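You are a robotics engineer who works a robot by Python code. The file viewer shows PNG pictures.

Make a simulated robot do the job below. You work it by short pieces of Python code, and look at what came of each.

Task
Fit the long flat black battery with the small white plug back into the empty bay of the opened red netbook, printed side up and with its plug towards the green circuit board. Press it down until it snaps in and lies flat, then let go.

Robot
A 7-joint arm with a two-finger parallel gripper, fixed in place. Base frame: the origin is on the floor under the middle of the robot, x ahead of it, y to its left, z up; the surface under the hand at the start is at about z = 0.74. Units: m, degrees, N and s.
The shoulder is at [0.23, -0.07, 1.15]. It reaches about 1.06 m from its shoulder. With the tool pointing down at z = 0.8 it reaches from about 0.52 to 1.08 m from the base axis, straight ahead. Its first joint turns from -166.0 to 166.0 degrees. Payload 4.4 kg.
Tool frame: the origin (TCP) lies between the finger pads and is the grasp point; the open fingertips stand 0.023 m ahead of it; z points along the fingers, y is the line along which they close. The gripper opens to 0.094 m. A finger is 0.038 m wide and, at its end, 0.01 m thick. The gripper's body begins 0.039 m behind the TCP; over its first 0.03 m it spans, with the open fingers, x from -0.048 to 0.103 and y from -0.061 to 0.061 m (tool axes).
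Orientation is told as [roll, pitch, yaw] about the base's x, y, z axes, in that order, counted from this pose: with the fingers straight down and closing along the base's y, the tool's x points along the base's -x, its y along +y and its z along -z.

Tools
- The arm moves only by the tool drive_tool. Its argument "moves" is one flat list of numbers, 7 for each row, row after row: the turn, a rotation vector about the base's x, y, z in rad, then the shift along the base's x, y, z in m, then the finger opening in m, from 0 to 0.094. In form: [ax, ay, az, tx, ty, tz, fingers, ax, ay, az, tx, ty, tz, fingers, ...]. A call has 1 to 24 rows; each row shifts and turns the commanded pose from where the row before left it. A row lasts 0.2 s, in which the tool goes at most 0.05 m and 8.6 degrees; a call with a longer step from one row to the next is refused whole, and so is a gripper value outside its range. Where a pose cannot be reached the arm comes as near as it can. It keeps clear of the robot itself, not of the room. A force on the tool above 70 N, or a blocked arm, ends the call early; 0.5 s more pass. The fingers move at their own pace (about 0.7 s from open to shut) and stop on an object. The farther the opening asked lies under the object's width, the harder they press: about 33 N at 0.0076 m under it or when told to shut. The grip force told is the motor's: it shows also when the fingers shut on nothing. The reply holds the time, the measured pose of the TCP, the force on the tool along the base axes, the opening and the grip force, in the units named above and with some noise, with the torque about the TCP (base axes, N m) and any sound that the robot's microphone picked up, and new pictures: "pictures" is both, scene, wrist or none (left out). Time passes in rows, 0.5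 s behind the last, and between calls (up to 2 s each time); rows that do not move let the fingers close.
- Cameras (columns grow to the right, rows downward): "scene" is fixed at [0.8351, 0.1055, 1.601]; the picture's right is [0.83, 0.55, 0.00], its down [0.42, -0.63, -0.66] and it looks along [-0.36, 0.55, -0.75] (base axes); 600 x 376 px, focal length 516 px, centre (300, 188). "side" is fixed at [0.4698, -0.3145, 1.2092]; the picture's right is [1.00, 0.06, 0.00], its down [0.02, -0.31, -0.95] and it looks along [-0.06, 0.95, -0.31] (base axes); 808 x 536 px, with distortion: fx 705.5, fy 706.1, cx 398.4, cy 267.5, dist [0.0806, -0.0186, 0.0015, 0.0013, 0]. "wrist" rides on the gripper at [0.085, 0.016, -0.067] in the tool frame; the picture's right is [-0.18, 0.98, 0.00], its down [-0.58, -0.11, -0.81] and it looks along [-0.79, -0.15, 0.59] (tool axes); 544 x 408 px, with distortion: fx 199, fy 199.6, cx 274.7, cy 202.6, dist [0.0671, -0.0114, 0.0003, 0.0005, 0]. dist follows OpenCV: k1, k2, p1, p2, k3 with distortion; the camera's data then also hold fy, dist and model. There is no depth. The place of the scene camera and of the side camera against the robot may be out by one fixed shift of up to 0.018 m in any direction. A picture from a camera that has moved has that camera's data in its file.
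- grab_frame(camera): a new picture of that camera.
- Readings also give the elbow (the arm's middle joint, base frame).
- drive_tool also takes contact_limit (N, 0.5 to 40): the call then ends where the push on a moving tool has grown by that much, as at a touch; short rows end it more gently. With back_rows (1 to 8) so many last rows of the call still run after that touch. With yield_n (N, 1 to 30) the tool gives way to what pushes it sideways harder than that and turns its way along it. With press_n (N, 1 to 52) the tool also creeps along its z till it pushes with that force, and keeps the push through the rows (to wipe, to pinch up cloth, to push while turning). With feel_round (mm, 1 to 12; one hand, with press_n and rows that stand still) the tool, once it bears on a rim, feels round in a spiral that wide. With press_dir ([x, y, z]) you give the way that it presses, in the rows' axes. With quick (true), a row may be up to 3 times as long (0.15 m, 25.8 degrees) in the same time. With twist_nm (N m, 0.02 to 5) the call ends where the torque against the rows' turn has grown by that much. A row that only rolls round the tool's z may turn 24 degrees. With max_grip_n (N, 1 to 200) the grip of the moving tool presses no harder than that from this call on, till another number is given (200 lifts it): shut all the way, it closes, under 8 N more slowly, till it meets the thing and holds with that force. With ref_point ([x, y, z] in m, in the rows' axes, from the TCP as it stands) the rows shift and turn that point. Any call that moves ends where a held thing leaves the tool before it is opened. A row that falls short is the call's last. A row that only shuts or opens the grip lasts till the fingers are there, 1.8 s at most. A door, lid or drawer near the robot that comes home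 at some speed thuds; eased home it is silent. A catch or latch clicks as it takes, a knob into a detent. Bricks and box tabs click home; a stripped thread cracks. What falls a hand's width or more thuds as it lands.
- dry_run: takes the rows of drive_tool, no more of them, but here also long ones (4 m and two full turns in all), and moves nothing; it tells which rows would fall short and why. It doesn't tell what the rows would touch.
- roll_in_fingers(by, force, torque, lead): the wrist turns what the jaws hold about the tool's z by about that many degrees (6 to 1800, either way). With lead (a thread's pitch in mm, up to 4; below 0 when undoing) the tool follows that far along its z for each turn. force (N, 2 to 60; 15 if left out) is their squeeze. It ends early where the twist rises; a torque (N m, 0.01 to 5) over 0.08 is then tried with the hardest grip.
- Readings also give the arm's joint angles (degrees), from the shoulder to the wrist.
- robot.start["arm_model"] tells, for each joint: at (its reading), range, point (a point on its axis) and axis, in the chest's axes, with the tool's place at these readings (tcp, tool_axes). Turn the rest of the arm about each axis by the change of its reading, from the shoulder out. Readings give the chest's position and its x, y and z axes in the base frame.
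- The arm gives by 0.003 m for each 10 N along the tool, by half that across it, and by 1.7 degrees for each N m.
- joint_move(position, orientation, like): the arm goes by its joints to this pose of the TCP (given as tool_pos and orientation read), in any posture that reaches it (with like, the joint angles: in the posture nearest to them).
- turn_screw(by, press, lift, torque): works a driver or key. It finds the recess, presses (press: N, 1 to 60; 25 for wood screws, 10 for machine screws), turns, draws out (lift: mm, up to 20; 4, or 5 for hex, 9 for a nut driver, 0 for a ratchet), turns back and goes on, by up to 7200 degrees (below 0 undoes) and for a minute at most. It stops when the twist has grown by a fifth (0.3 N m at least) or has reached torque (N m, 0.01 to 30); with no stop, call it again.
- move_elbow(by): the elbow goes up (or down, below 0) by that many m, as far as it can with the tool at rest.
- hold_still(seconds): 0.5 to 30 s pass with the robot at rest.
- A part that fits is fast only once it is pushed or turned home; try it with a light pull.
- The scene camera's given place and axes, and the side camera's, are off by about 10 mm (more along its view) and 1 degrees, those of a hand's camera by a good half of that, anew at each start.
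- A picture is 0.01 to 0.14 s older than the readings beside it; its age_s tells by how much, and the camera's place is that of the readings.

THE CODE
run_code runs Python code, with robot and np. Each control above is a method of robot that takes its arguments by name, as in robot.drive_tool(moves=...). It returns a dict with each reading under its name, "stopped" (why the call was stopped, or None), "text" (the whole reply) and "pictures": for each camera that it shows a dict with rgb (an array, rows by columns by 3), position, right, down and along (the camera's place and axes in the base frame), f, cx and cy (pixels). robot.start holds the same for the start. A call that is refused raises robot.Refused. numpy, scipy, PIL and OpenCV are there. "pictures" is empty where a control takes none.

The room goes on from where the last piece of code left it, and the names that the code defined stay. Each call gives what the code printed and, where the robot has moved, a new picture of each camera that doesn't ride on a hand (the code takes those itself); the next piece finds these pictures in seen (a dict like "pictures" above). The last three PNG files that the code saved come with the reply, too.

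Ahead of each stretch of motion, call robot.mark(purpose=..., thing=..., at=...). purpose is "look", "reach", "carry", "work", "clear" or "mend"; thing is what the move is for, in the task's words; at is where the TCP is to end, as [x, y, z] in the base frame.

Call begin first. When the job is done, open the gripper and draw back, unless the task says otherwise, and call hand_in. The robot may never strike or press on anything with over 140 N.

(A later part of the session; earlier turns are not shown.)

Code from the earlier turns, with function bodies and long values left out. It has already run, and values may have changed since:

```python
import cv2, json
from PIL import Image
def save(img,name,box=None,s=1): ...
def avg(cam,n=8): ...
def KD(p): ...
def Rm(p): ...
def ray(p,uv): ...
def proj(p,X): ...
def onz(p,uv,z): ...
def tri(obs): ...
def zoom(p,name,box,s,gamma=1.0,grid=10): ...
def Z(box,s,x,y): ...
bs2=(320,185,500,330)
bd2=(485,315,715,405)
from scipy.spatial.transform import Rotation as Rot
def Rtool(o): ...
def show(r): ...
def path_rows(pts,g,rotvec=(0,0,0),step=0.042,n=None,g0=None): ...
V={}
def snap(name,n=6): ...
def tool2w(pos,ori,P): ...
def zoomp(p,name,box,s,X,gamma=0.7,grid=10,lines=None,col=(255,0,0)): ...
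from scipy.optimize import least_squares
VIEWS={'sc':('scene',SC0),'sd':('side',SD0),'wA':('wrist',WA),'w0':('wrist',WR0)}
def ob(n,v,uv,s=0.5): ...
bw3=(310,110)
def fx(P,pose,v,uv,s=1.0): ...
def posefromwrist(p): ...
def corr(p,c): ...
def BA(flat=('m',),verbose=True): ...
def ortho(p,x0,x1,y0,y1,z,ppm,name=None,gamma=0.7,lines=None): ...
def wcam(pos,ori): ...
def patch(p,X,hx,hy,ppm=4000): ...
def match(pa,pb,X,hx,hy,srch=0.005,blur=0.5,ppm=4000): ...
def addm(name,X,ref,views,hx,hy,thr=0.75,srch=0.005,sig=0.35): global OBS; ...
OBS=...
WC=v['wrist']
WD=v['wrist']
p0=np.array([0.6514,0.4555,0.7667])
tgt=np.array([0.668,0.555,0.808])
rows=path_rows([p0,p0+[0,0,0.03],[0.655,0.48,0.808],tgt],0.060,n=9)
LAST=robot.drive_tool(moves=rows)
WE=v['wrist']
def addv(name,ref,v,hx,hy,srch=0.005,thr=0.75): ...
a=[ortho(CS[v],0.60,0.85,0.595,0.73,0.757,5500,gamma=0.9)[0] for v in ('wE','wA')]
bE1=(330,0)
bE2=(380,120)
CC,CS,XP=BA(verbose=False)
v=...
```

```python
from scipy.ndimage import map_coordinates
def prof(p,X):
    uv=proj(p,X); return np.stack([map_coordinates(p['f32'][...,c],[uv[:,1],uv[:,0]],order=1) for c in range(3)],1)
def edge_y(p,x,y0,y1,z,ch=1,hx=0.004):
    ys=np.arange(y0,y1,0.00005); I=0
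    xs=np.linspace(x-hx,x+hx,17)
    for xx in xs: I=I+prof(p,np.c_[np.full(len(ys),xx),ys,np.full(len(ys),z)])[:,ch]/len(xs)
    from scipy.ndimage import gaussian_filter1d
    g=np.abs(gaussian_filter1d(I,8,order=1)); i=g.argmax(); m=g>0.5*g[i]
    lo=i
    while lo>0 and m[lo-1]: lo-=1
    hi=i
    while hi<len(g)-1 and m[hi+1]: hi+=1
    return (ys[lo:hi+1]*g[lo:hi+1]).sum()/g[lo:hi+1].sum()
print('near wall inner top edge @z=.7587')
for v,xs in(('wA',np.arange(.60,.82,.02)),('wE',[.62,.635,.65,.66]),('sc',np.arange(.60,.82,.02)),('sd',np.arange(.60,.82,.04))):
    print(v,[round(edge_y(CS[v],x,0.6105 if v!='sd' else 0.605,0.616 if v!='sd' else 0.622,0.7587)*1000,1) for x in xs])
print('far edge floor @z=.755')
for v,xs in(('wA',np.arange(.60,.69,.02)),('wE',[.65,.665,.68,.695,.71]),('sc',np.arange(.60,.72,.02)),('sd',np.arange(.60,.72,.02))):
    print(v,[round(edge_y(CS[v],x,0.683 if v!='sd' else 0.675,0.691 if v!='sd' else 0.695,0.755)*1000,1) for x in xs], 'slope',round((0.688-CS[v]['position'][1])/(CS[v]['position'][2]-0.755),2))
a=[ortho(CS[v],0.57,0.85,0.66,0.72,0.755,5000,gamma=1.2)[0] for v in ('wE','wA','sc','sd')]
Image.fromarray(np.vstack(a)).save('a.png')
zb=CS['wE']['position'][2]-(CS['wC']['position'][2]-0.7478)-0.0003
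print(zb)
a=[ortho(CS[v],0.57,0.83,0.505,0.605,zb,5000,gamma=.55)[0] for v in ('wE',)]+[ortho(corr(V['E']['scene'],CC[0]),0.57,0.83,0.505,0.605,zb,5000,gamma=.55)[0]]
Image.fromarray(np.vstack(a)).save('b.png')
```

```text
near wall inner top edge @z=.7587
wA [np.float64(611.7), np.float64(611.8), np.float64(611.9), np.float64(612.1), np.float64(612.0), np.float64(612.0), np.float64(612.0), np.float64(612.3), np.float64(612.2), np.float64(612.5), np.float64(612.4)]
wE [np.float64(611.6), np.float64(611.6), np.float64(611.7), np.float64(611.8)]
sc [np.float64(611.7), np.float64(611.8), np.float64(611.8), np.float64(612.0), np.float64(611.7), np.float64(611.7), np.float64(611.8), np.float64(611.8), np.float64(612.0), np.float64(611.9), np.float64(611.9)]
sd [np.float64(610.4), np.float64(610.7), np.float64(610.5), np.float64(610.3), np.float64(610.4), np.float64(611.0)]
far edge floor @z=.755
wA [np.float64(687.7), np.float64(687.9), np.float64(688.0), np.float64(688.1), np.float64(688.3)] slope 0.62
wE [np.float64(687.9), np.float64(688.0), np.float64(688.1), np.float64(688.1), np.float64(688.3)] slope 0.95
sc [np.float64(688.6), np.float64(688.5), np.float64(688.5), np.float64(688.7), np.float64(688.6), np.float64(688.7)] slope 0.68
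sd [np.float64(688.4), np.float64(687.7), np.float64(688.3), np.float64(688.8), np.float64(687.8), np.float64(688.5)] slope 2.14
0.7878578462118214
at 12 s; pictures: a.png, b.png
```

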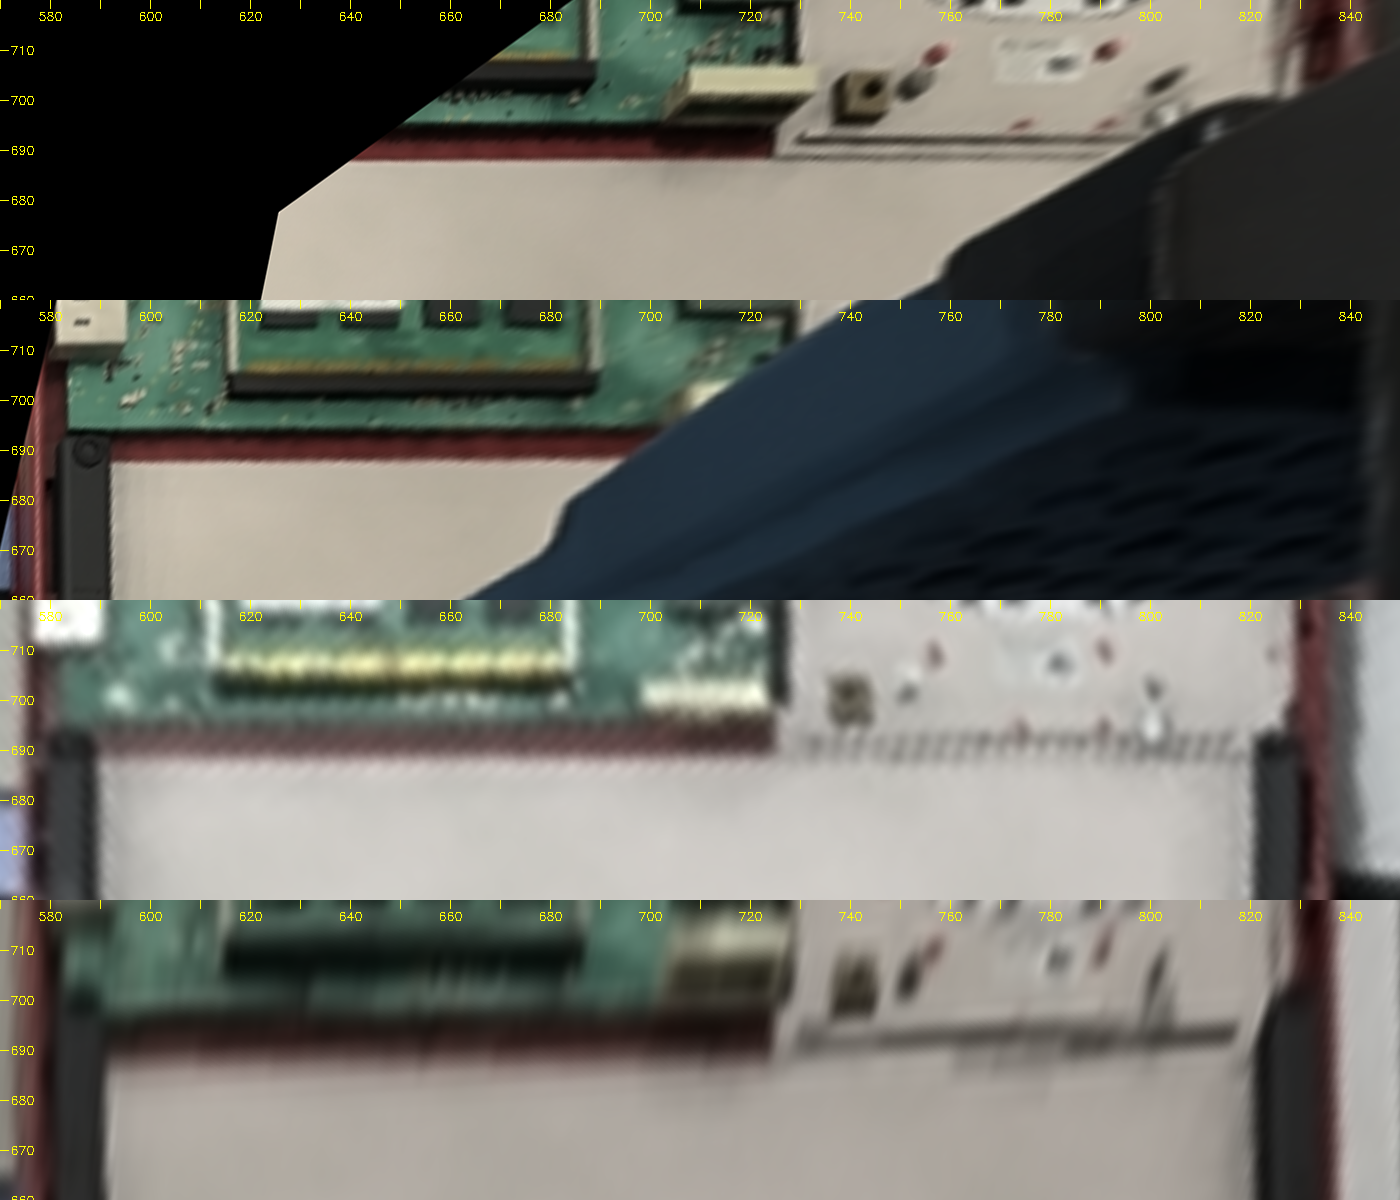

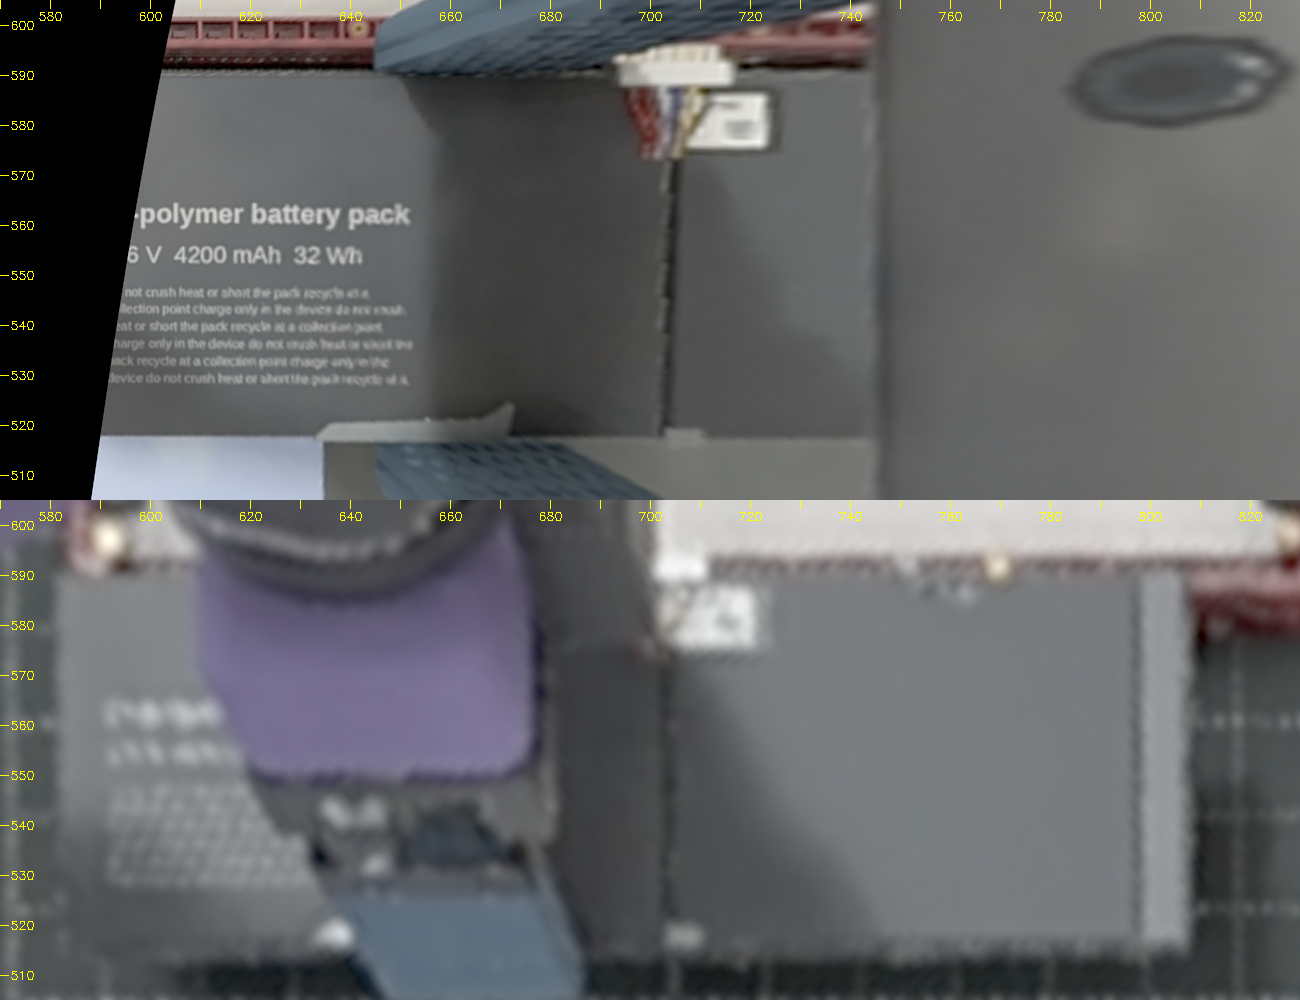

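```python
for k,hx,hy in(('bat_t2',.012,.009),('bat_lab',.008,.007)):
    pass
def inhand(pw,off):
    # match battery features of view wB into a later wrist view; off = guessed shift of the battery
    out=[]
    for X,hx,hy in(([0.612,0.459,0.7482],.008,.009),([0.630,0.459,0.7482],.009,.009),([0.612,0.437,0.7482],.008,.009),([0.632,0.437,0.7482],.009,.009),([0.7023,0.4815,0.7483],.008,.006),([0.690,0.422,0.7482],.008,.006)):
        q=dict(pw); q['position']=pw['position']-off
        d,mx=match(CS['wB'],q,np.array(X),hx,hy,0.004)
        if d is not None and mx>0.7: out.append((np.array(X),proj(q,np.array(X)+d)[0],mx))
    def res(x):
        R=Rot.from_rotvec(x[3:]).as_matrix(); c=np.array([0.6787,0.4548,0.7482])
        return np.r_[np.concatenate([proj(pw,c+off+x[:3]+R@(X-c))[0]-uv for X,uv,_ in out])/0.2, x[3:5]/0.01]
    s=least_squares(res,np.zeros(6),x_scale=0.001)
    print(len(out),[round(o[2],2) for o in out],s.fun.round(1))
    return np.array([0.6787,0.4548,0.7482])+off+s.x[:3],np.degrees(s.x[3:])
print(inhand(CS['wE'],np.array([0.015,0.0995,0.040])))
print('B near',[round(float(edge_y(CS['wB'],x,0.415,0.4215,0.7482))*1000,2) for x in (.585,.595,.61,.67,.68,.71,.73,.75)])
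print('B far',[round(float(edge_y(CS['wB'],x,0.4895,0.494,0.7482,ch=2))*1000,2) for x in (.60,.61,.625)])
print('E near',[round(float(edge_y(CS['wE'],x,0.515,0.521,0.788))*1000,2) for x in (.60,.61,.625,.715,.725,.735)])
print('E far',[round(float(edge_y(CS['wE'],x,0.589,0.593,0.788))*1000,2) for x in (.61,.62,.635,.725,.735)])
sdE=corr(V['E']['side'],CC[1])
print('side far',[round(float(edge_y(sdE,x,0.584,0.60,0.788))*1000,2) for x in (.595,.61,.63,.73,.75,.775,.785)])
def ony(p,uv,y):
    d=ray(p,uv); o=np.array(p['position']); return o+d*((y-o[1])/d[:,1])[:,None]
zoomp(CS['sd'],'a.png',(495,360,705,400),7,None,0.6,lines=[[[0.57,0.6035,z],[0.84,0.604,z]] for z in (0.762,0.745)])
zoomp(CS['wB'],'b.png',(400,90,544,260),7,None,0.6,lines=[[[0.66,0.6035,0.762],[0.84,0.604,0.762]],[[0.66,0.6118,0.7587],[0.84,0.6122,0.7587]]])
```

```text
6 [0.99, 0.99, 0.97, 0.98, 0.99, 0.93] [-0.   0.  -0.1  0.   0.4  0.2 -0.1 -0.1  0.7 -0.4 -1.   0.1  0.9 -0.6]
(array([0.69335861, 0.55373875, 0.78906411]), array([ 0.51617633, -0.36612669, -0.23327431]))
B near [418.42, 418.43, 418.45, 418.95, 418.98, 418.77, 418.66, 418.7]
B far [491.47, 491.52, 491.52]
E near [517.91, 517.88, 517.81, 517.49, 517.47, 517.48]
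E far [590.94, 590.97, 590.95, 590.96, 591.02]
side far [590.82, 591.42, 591.76, 591.8, 592.2, 591.9, 592.49]
at 12 s; pictures: a.png, b.png
```

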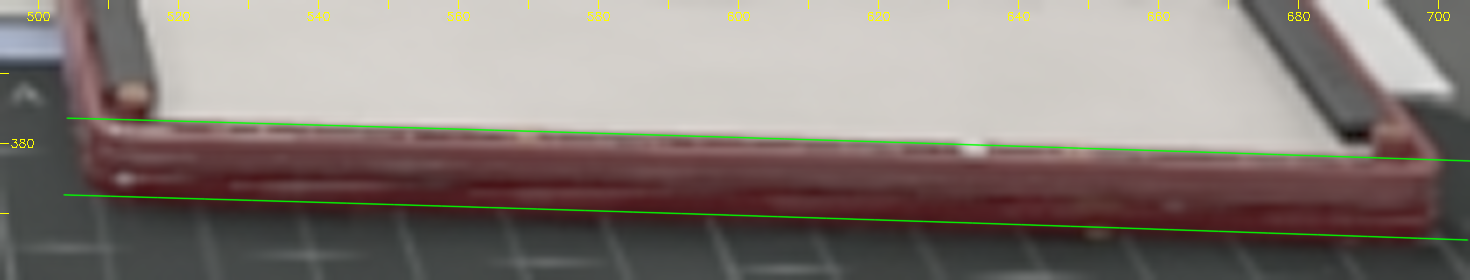

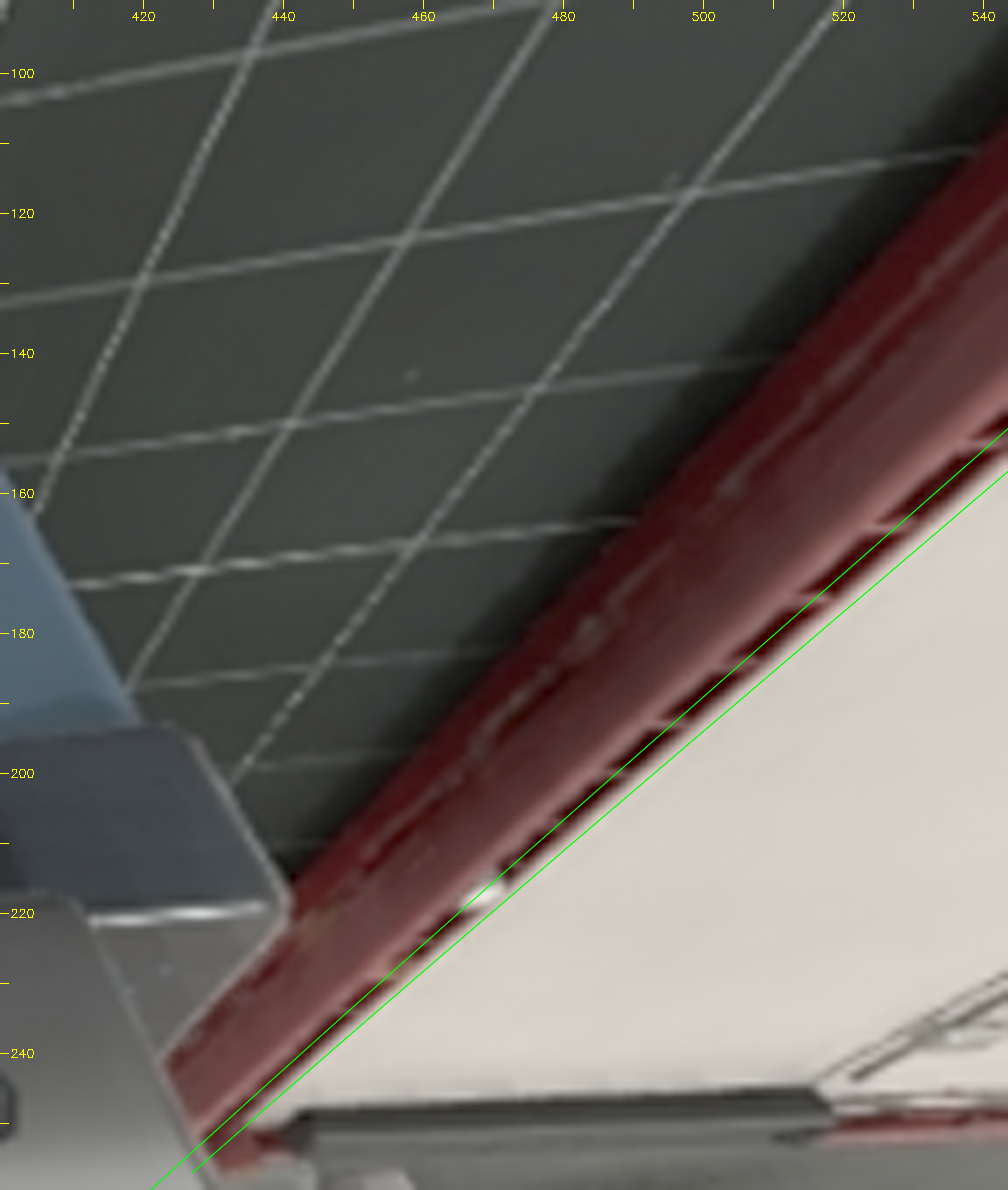

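```python
robot.mark(purpose='carry',thing='battery',at=[0.6785,0.650,0.782])
p0=np.array([0.6662,0.5543,0.807])
tgt=p0+[0.0125,0.096,-0.013]
rows=path_rows([p0,p0+[0.009,0.07,0.0],tgt+[0,0,0.006],tgt],0.060,rotvec=np.radians([-0.3,0.2,0.3]),n=7)
LAST=robot.drive_tool(moves=rows+[0,0,0,0,0,0,0.06]); show(LAST)
v=snap('F')
WF=v['wrist']; print(WF['position'],WF['along'],WF['right'])
zoom(WF,'a.png',(60,0,544,260),2.8,0.65,grid=20)
zoom(v['side'],'b.png',(485,315,715,405),6,0.55)
zoom(v['scene'],'c.png',(320,185,500,330),7,0.6)
```

```text
{'t': 14.6, 'stopped': None, 'tool_pos': [0.6828, 0.65, 0.7951], 'orientation': [-0.6, -0.1, 0.5], 'wrist_force': [-0.3, -0.8, -1.2], 'ft_torque': [0.01, 0.08, -0.03], 'grip_width': 0.0747, 'grasp_force': 26.0}
[0.5982 0.6657 0.8638] [ 0.7936 -0.1466 -0.5905] [ 0.1755  0.9844 -0.0085]
at 15 s; pictures: scene, side, a.png, b.png, c.png
```

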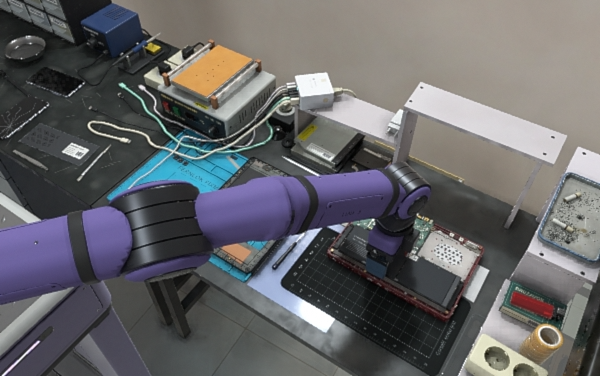

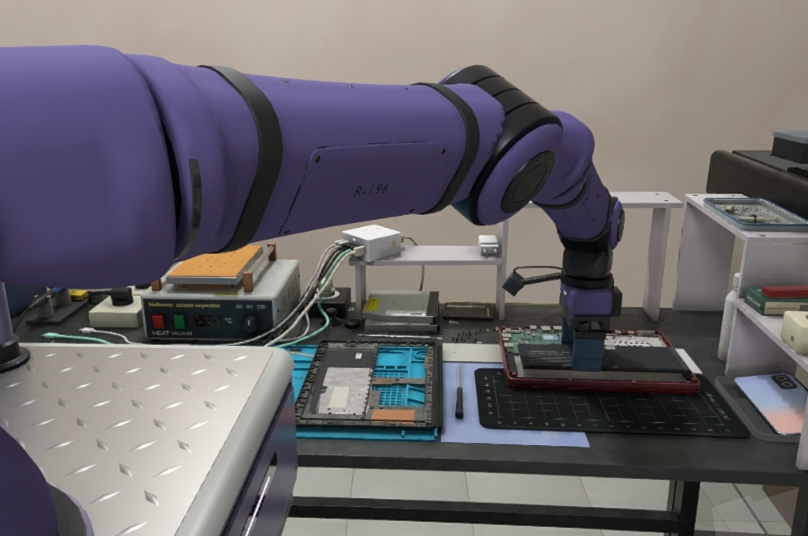

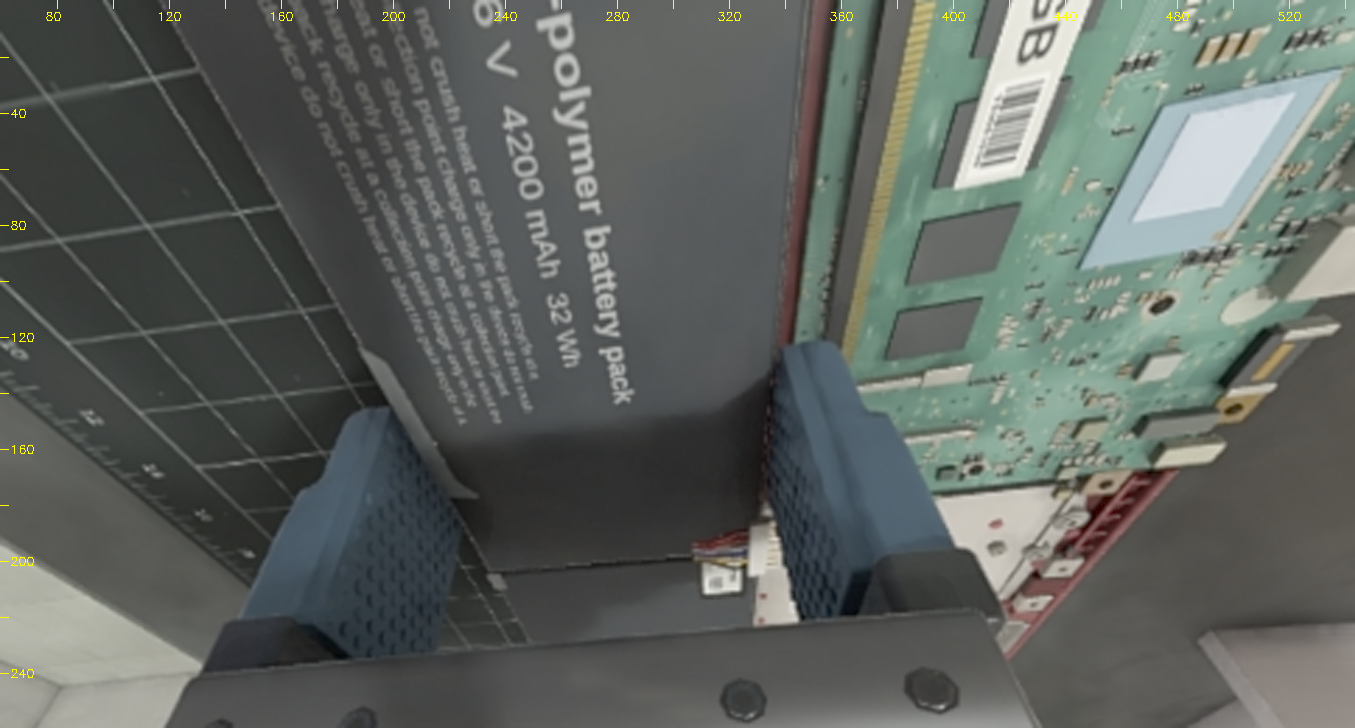

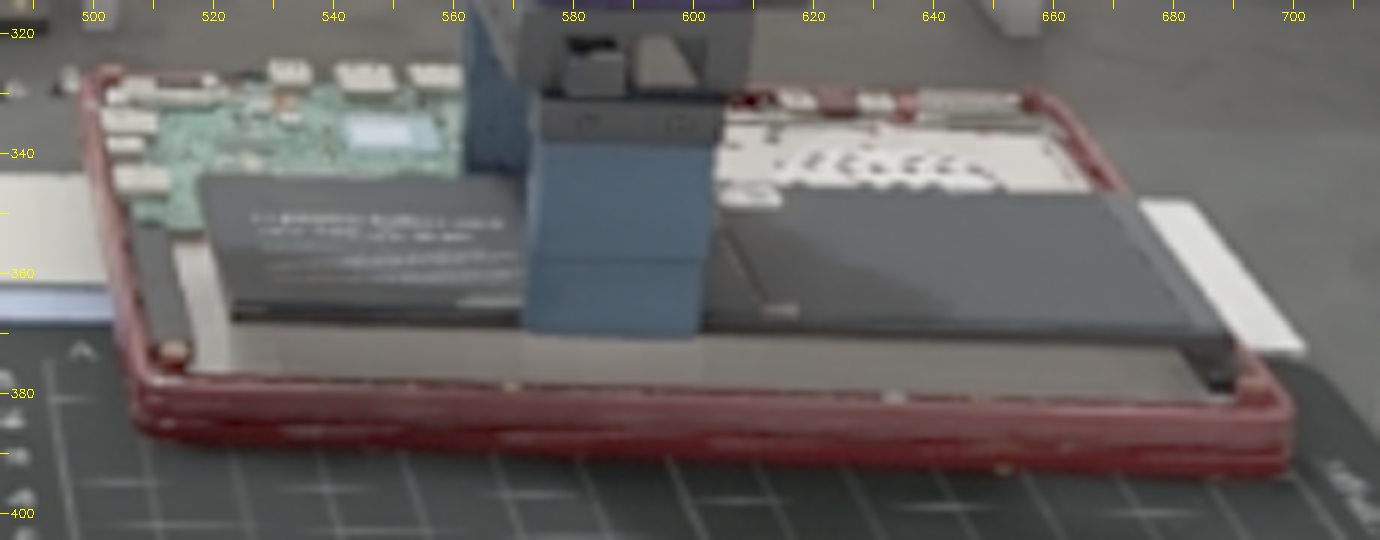

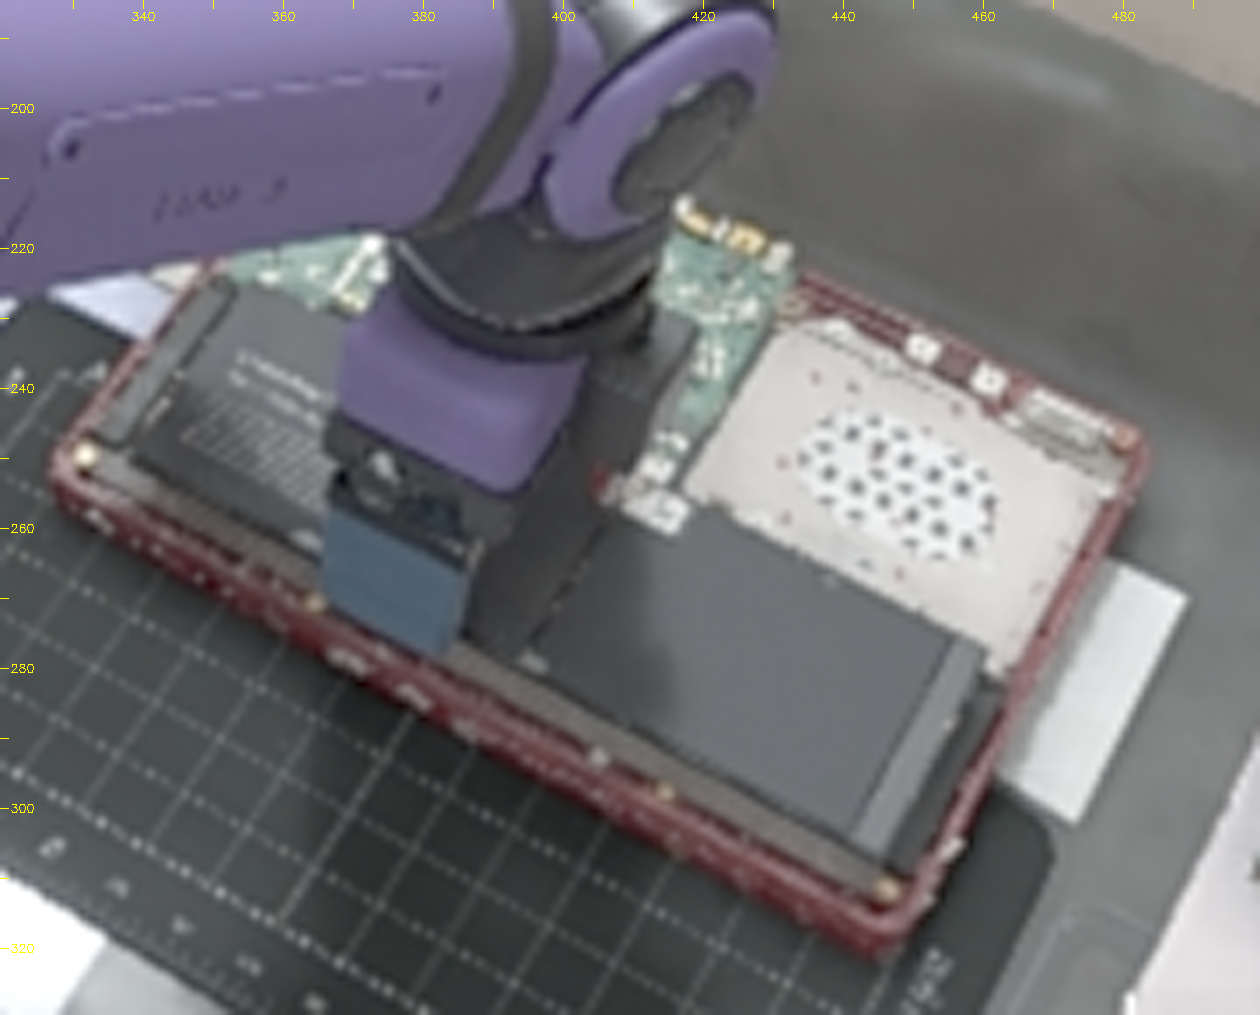

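```python
VIEWS['wF']=('wrist',WF); CS['wF']=corr(WF,CC[2])
addv('chipA','wA','wF',.007,.007); addv('chipB','wA','wF',.007,.007); addv('chip','wA','wF',.008,.008)
addv('red1','wE','wF',.004,.004); addv('hole1','wE','wF',.004,.004)
addm('lab2gb',[0.644,0.720,0.7595],'wA',['wF'],.008,.006,srch=.004)
addm('cap3',[0.630,0.750,0.757],'wA',['wF'],.006,.006,srch=.004)
addm('hole2',[0.677,0.772,0.757],'wA',['wF'],.006,.006,srch=.004)
for k in('mg1','mg3','mg4','mg5','mg2'):
    if k in XP: addv(k,'wB','wF',.006,.006)
for k in('m10','m12','m14','m16'): addv(k,'wA','wF',.005,.005)
CC,CS,XP=BA(verbose=False)
for n,vv,uv,_ in OBS:
    if vv=='wF' and n in XP: print(n,XP[n].round(4),(proj(CS['wF'],XP[n])[0]-uv).round(2))
for vv in CS: print(vv,CS[vv]['position'].round(4), (CS[vv]['position']-corr(VIEWS[vv][1],CC[2])['position']).round(4))
cF,aF=inhand(CS['wF'],np.array([0.0315,0.1945,0.028])); print(cF,aF)
def batbox(c,a,z=0,L=0.2255,W=0.074):
    R=Rot.from_rotvec(np.radians(a)).as_matrix()
    return [c+R@np.array([sx*L/2,sy*W/2,z]) for sx,sy in((-1,-1),(1,-1),(1,1),(-1,1),(-1,-1))]
print(np.round(batbox(cF,aF),4))
zoomp(corr(V['F']['side'],CC[1]),'b.png',(485,315,715,405),6,None,0.55,lines=[batbox(cF,aF),batbox(cF,aF,-0.0065)[:2]])
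zoomp(corr(V['F']['scene'],CC[0]),'c.png',(320,205,480,330),8,None,0.6,lines=[batbox(cF,aF)])
print('near',[round(float(edge_y(CS['wA'],x,0.6105,0.616,0.7587))*1000,1) for x in (.6,.7,.8)],'far',[round(float(edge_y(CS['wE'],x,0.683,0.691,0.755))*1000,1) for x in (.65,.68,.71)],XP['spkL_far_in'],XP['spkR_far_in'])
```

```text
chipA wF [ 1.7 -0. ] 0.95
chipB wF [ 1.6 -0. ] 0.91
chip wF [1.4 0. ] 0.99
red1 wF None 0
hole1 wF [1.5 0.5] 0.93
lab2gb | wF [1.7 0.3] 0.98
cap3 | wF None 0.00
hole2 | wF [2.  0.1] 0.96
mg1 wF [ 1.7 -0.3] 0.98
mg3 wF [ 1.7 -0.1] 0.99
mg4 wF [ 1.7 -0.1] 0.99
mg5 wF [ 1.8 -0.2] 0.95
m10 wF [ 1.5 -0.4] 0.96
m12 wF [ 2.2 -0.9] 0.89
m14 wF [ 1.6 -1.1] 0.9
m16 wF [ 1.8 -1.2] 0.96
chipA [0.6581 0.7199 0.7592] [ 0.   -0.04]
chipB [0.6743 0.7204 0.7589] [ 0.01 -0.01]
chip [0.655  0.7536 0.7579] [-0.01  0.01]
hole1 [0.7555 0.7617 0.756 ] [-0.1   0.05]
lab2gb [0.6452 0.721  0.7589] [-0.05  0.04]
hole2 [0.68   0.7747 0.7549] [ 0.15 -0.04]
mg1 [0.6374 0.5447 0.7437] [-0.03 -0.02]
mg3 [0.6373 0.5646 0.7437] [-0.06 -0.03]
mg4 [0.657  0.5648 0.7437] [-0.07  0.04]
mg5 [0.6769 0.5648 0.7437] [-0.05 -0.  ]
m10 [0.657  0.5116 0.7437] [-0.02  0.07]
m12 [0.6768 0.5116 0.7438] [ 0.01 -0.17]
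m14 [0.6967 0.5116 0.7438] [0.11 0.01]
m16 [0.7166 0.5114 0.7438] [ 0.13 -0.01]
sc [0.8484 0.0975 1.6214] [ 0.0103 -0.0054  0.0218]
sd [ 0.4786 -0.2995  1.2155] [0.0076 0.0174 0.0095]
wA [0.5165 0.5729 0.9416] [0.0005 0.0002 0.0008]
w0 [-0.0353  0.6272  1.1133] [0. 0. 0.]
wB [0.5647 0.4699 0.8585] [-0.0006  0.0001 -0.0005]
wC [0.568  0.4733 0.8388] [ 0.0006 -0.0002 -0.0007]
wE [0.5823 0.5706 0.8794] [ 0.0005 -0.0001  0.0004]
wF [0.5989 0.6667 0.8678] [-0.0007  0.      0.0001]
6 [0.99, 0.99, 0.87, 0.97, 0.98, 0.73] [-0.9  2.2  0.   0.7  0.3 -0.6  1.  -3.3  2.  -1.9 -2.4  2.8  2.5  1.2]
[0.70973946 0.65010593 0.77657344] [1.45250725 0.6851915  0.55174876]
[[0.5974 0.612  0.777 ]
 [0.8228 0.6142 0.7743]
 [0.8221 0.6882 0.7762]
 [0.5967 0.686  0.7788]
 [0.5974 0.612  0.777 ]]
near [611.8, 612.0, 612.1] far [688.5, 688.5, 688.6] [0.5907549  0.68979482 0.7590474 ] [0.82163464 0.68826983 0.76033926]
at 15 s; pictures: b.png, c.png
```

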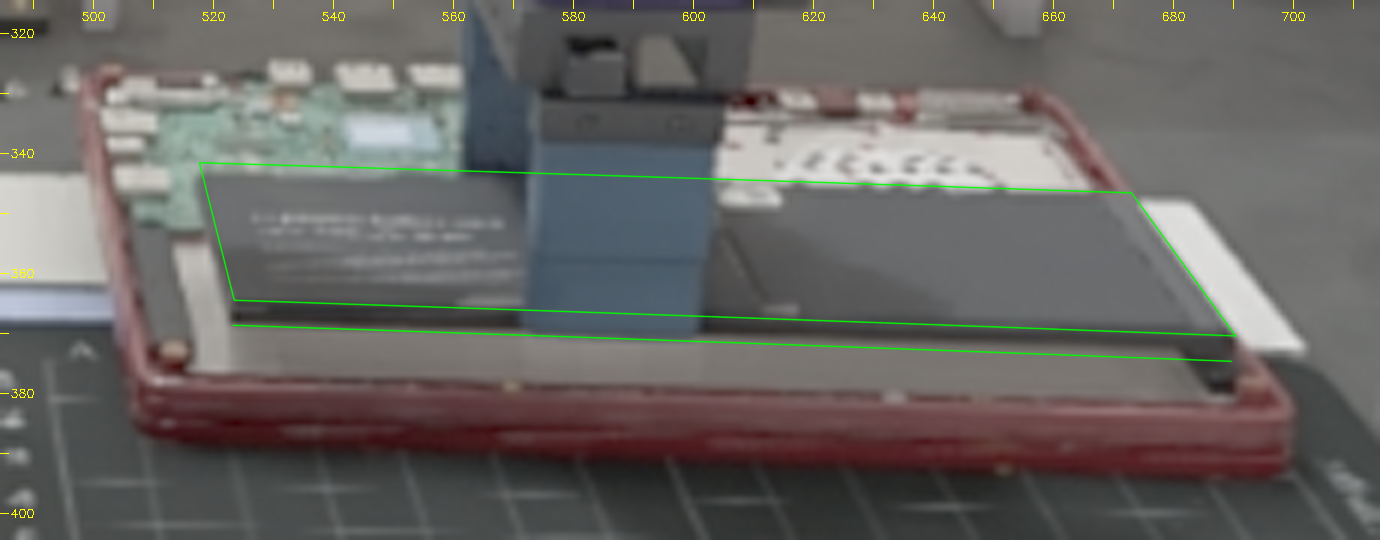

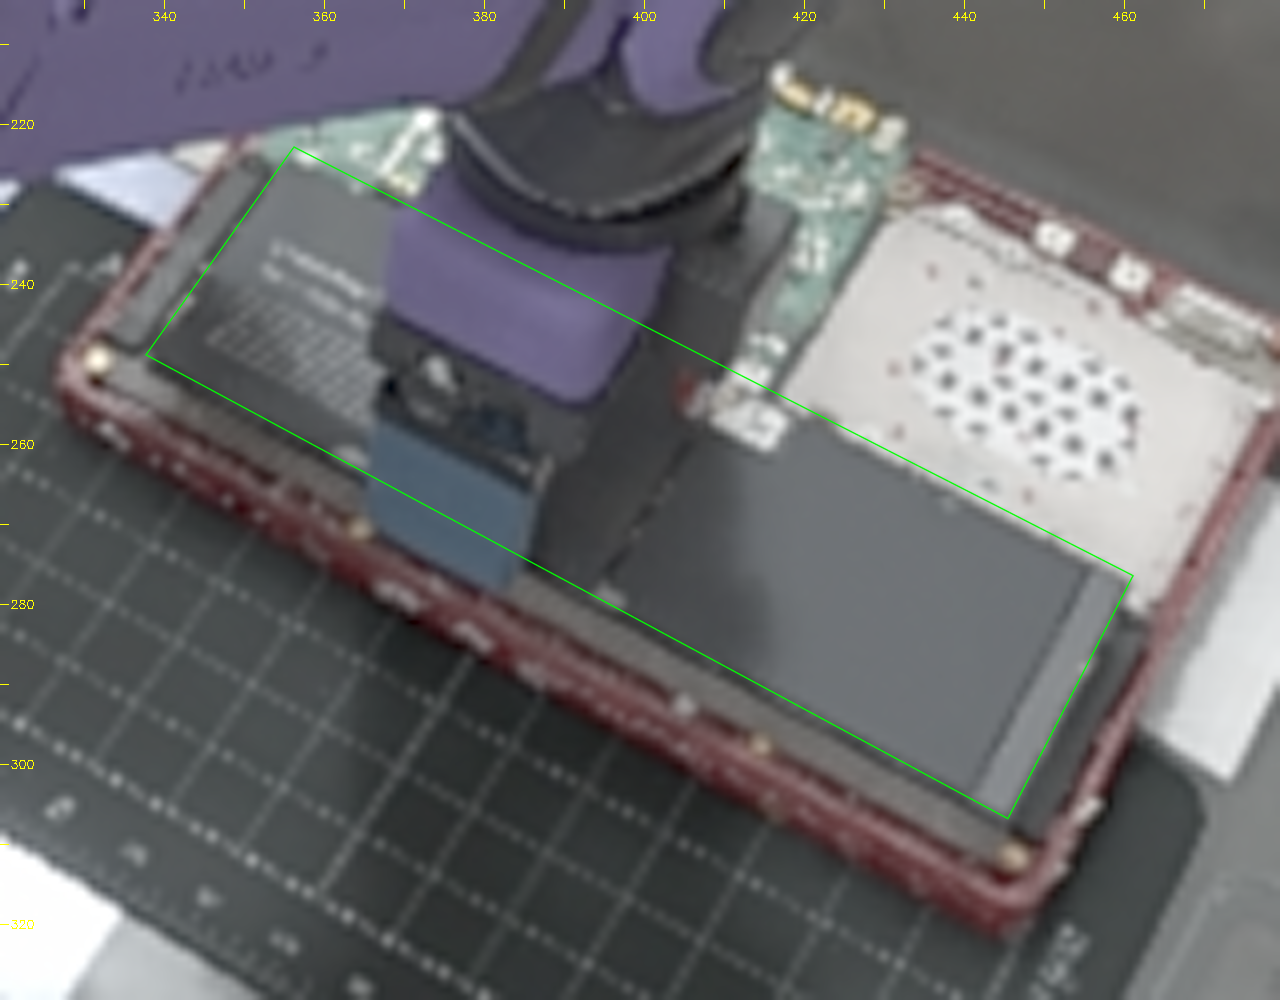

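```python
def shift(a,b,box):
    A=a['f32'][box[1]:box[3],box[0]:box[2]].mean(2).astype(np.float32); B=b['f32'][box[1]:box[3],box[0]:box[2]].mean(2).astype(np.float32)
    M=np.eye(2,3,dtype=np.float32); cc,M=cv2.findTransformECC(A,B,M,cv2.MOTION_TRANSLATION,(3,100,1e-6)); return M[:,2].round(2),round(cc,3)
print(shift(WE,WF,(200,0,290,80)),shift(WE,WF,(240,90,300,150)),shift(WE,WF,(300,190,326,215)))
print('D->E',shift(WD,WE,(200,0,290,80)),shift(WD,WE,(240,90,300,150)),shift(WD,WE,(300,190,326,215)))
cE,aE=inhand(CS['wE'],np.array([0.015,0.0995,0.040])); print(cE,aE)
def carry(c,a,p1,p2):
    R=Rm(p2).T@Rm(p1)
    return p2['position']+R@(c-p1['position']), np.degrees((Rot.from_matrix(R)*Rot.from_rotvec(np.radians(a))).as_rotvec())
cF,aF=carry(cE,aE,CS['wE'],CS['wF']); print(cF,aF)
print(np.round(batbox(cF,aF),4))
sdF=corr(V['F']['side'],CC[1]); scF=corr(V['F']['scene'],CC[0])
zoomp(sdF,'b.png',(485,315,715,405),6,None,0.55,lines=[batbox(cF,aF),batbox(cF,aF,-0.006)[:2]])
zoomp(scF,'c.png',(320,205,480,330),8,None,0.6,lines=[batbox(cF,aF)])
zoomp(CS['wF'],'a.png',(100,0,420,240),4,None,0.6,lines=[batbox(cF,aF),[[.6,.6885,.755],[.82,.6887,.755]]])
print('F far',[round(float(edge_y(CS['wF'],x,0.685,0.6885,cF[2],ch=0))*1000,2) for x in (.625,.635,.65,.74,.75)])
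print('scene far',[round(float(edge_y(scF,x,0.682,0.692,cF[2]))*1000,2) for x in (.75,.78,.79,.80,.81)])
print('side far',[round(float(edge_y(sdF,x,0.680,0.694,cF[2]))*1000,2) for x in (.605,.62,.64,.75,.79,.80,.81)])
print(LAST['joint angles'])
```

```text
(array([0.04, 0.05], dtype=float32), 0.946) (array([0.02, 0.01], dtype=float32), 0.999) (array([0.17, 0.2 ], dtype=float32), 0.99)
D->E (array([-0.03,  0.02], dtype=float32), 0.996) (array([-0.02,  0.03], dtype=float32), 0.999) (array([0.07, 0.1 ], dtype=float32), 0.995)
6 [0.99, 0.99, 0.97, 0.98, 0.99, 0.93] [-0.  -0.  -0.   0.   0.3  0.3 -0.1 -0.1  0.6 -0.4 -0.9  0.1  0.9 -0.6]
[0.69347979 0.55378151 0.78928183] [ 0.54195074 -0.3723523  -0.22787291]
[0.70971375 0.64993256 0.77724574] [-0.1472475  -0.05552257  0.36512242]
[[0.5972 0.6122 0.7772]
 [0.8227 0.6137 0.7774]
 [0.8222 0.6877 0.7773]
 [0.5967 0.6862 0.777 ]
 [0.5972 0.6122 0.7772]]
F far [687.56, 687.6, 687.64, 686.55, 686.57]
scene far [685.62, 685.85, 685.66, 685.64, 685.67]
side far [684.47, 683.31, 683.69, 684.95, 685.81, 685.74, 685.44]
[-50.6, 88.2, 28.4, 32.5, -32.4, 63.8, 66.8]
at 15 s; pictures: b.png, c.png, a.png
```

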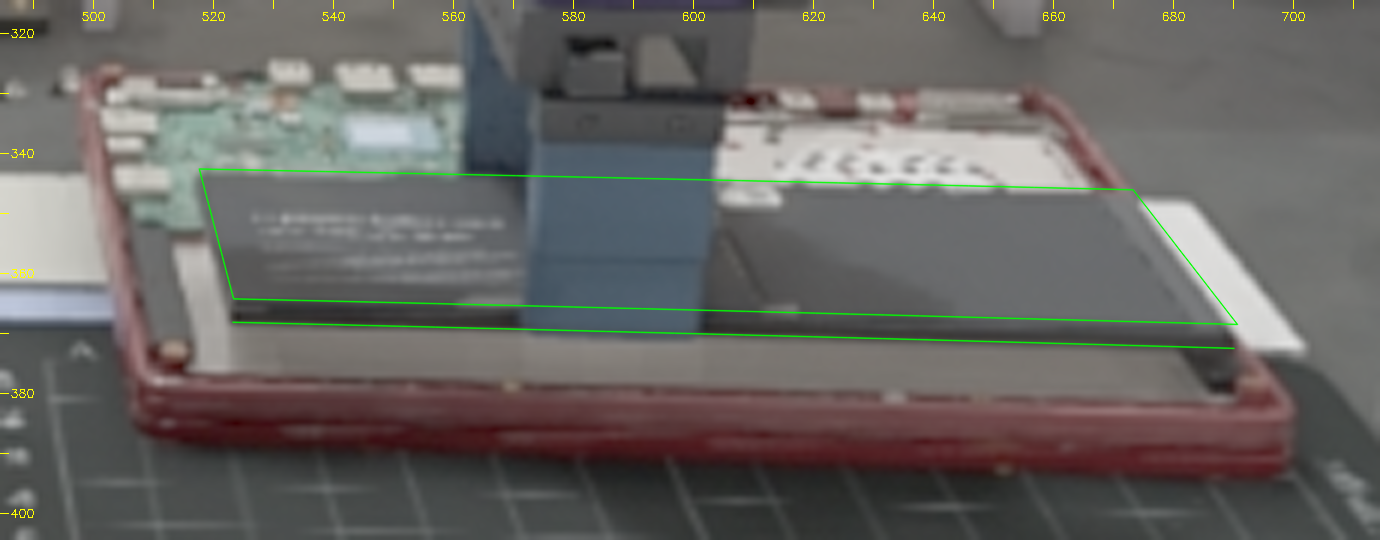

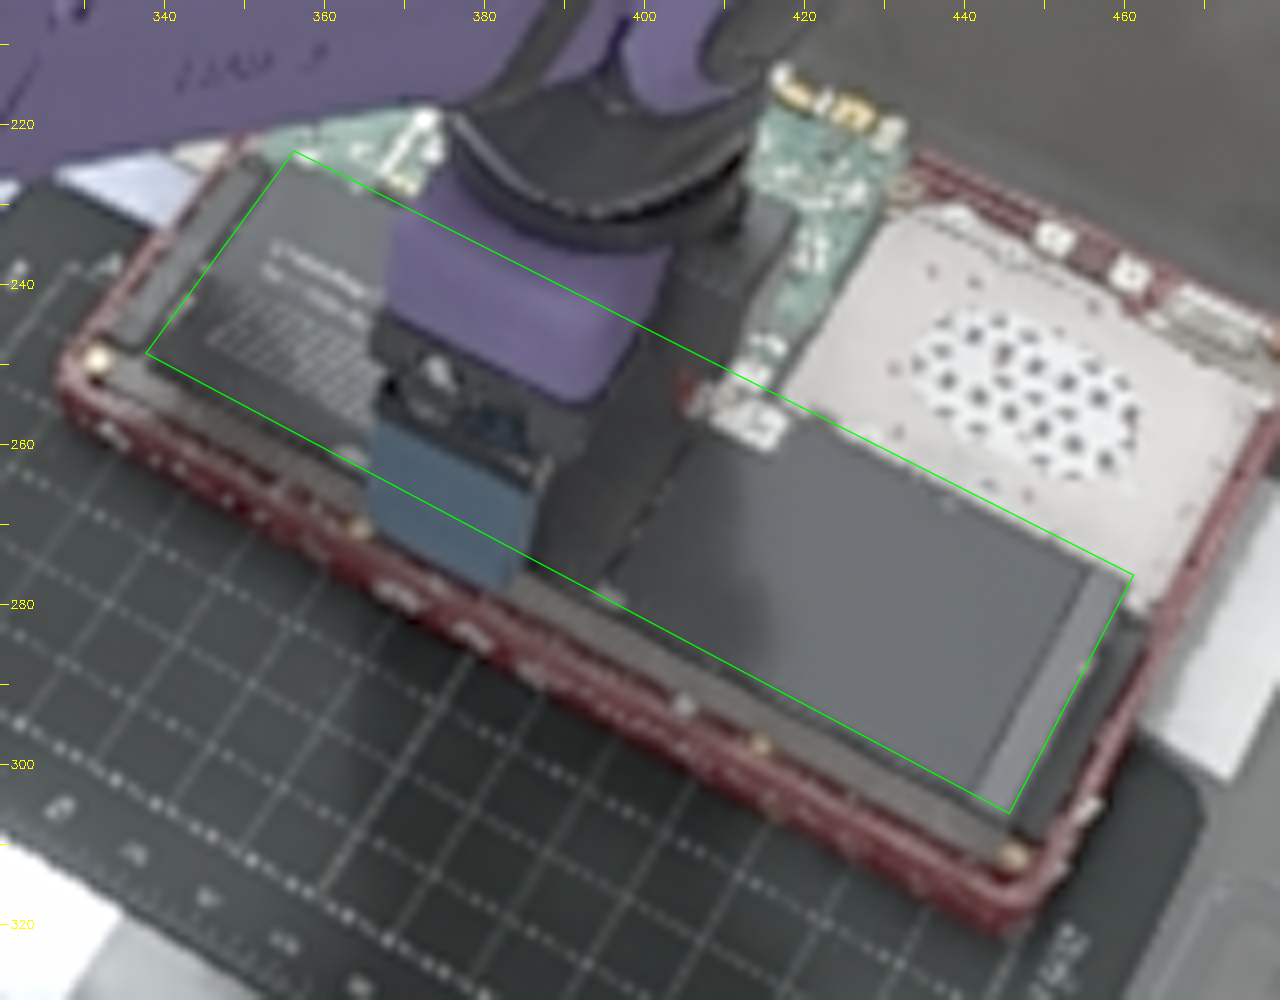

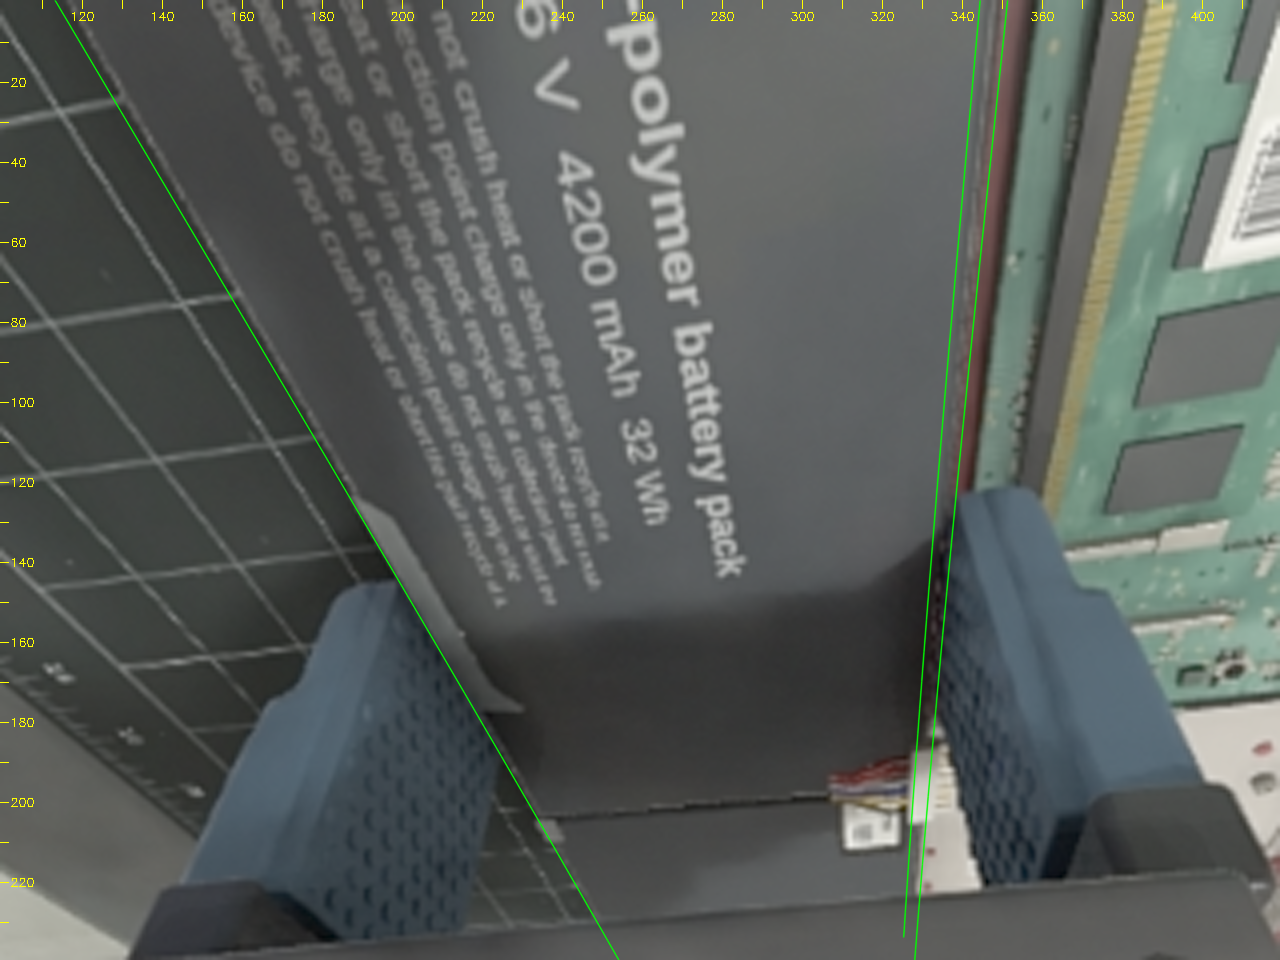

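```python
g=0.06
rz=np.radians(-0.12)
rows=[0,0,rz/2,-0.002,0.0002,-0.004,g, 0,0,rz/2,-0.0016,0.0001,-0.004,g]
LAST=robot.drive_tool(moves=rows,contact_limit=4); show(LAST)
def locate(W,ref='wF'):
    q=corr(W,CC[2]); obs=[]
    for k,h in(('chipA',.007),('chipB',.007),('chip',.008),('lab2gb',.006),('hole1',.004),('hole2',.006),('mg1',.006),('mg3',.006),('mg4',.006),('mg5',.006),('m12',.005),('m14',.005)):
        X=XP[k]; u=proj(q,X)[0]
        if not(10<u[0]<534 and 10<u[1]<220): continue
        d,mx=match(CS[ref],q,X,h,h,0.004)
        if d is not None and mx>0.88: obs.append((X,proj(q,X+d)[0],k))
    def res(x):
        c=corr(q,x); return np.r_[np.concatenate([proj(c,X)[0]-uv for X,uv,_ in obs])/0.2,x[:3]/.001,x[3:]/.002]
    s=least_squares(res,np.zeros(6),x_scale=.001,loss='soft_l1')
    print([o[2] for o in obs],np.abs(s.fun).max().round(1),(s.x*1000).round(1))
    return corr(q,s.x)
v=snap('G'); WG=v['wrist']; cG=locate(WG)
print(shift(WF,WG,(240,90,300,150)))
c,a=carry(cE,aE,CS['wE'],cG); print(c,a); print(np.round(batbox(c,a),4))
zoom(v['side'],'b.png',(485,315,715,405),6,0.55)
zoom(v['scene'],'c.png',(320,205,480,330),8,0.6)
zoom(WG,'a.png',(60,0,544,260),2.8,0.65,grid=20)
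```

```text
{'t': 15.4, 'stopped': None, 'tool_pos': [0.6794, 0.6506, 0.787], 'orientation': [-0.5, -0.1, 0.5], 'wrist_force': [0.1, 0.4, -2.3], 'ft_torque': [-0.01, 0.03, -0.01], 'grip_width': 0.0747, 'grasp_force': 26.0}
['chipA', 'chipB', 'chip', 'lab2gb', 'hole2', 'mg1', 'mg3', 'mg4', 'mg5', 'm12', 'm14'] 1.6 [ 0.6 -0.5  0.1 -0.9  0.4  1.5]
(array([-0.01,  0.01], dtype=float32), 1.0)
[0.70617898 0.65051479 0.76852277] [-0.18292844 -0.17161499  0.36422115]
[[0.5937 0.6128 0.7683]
 [0.8192 0.6142 0.769 ]
 [0.8187 0.6882 0.7687]
 [0.5932 0.6868 0.7681]
 [0.5937 0.6128 0.7683]]
at 15 s; pictures: scene, side, b.png, c.png, a.png
```

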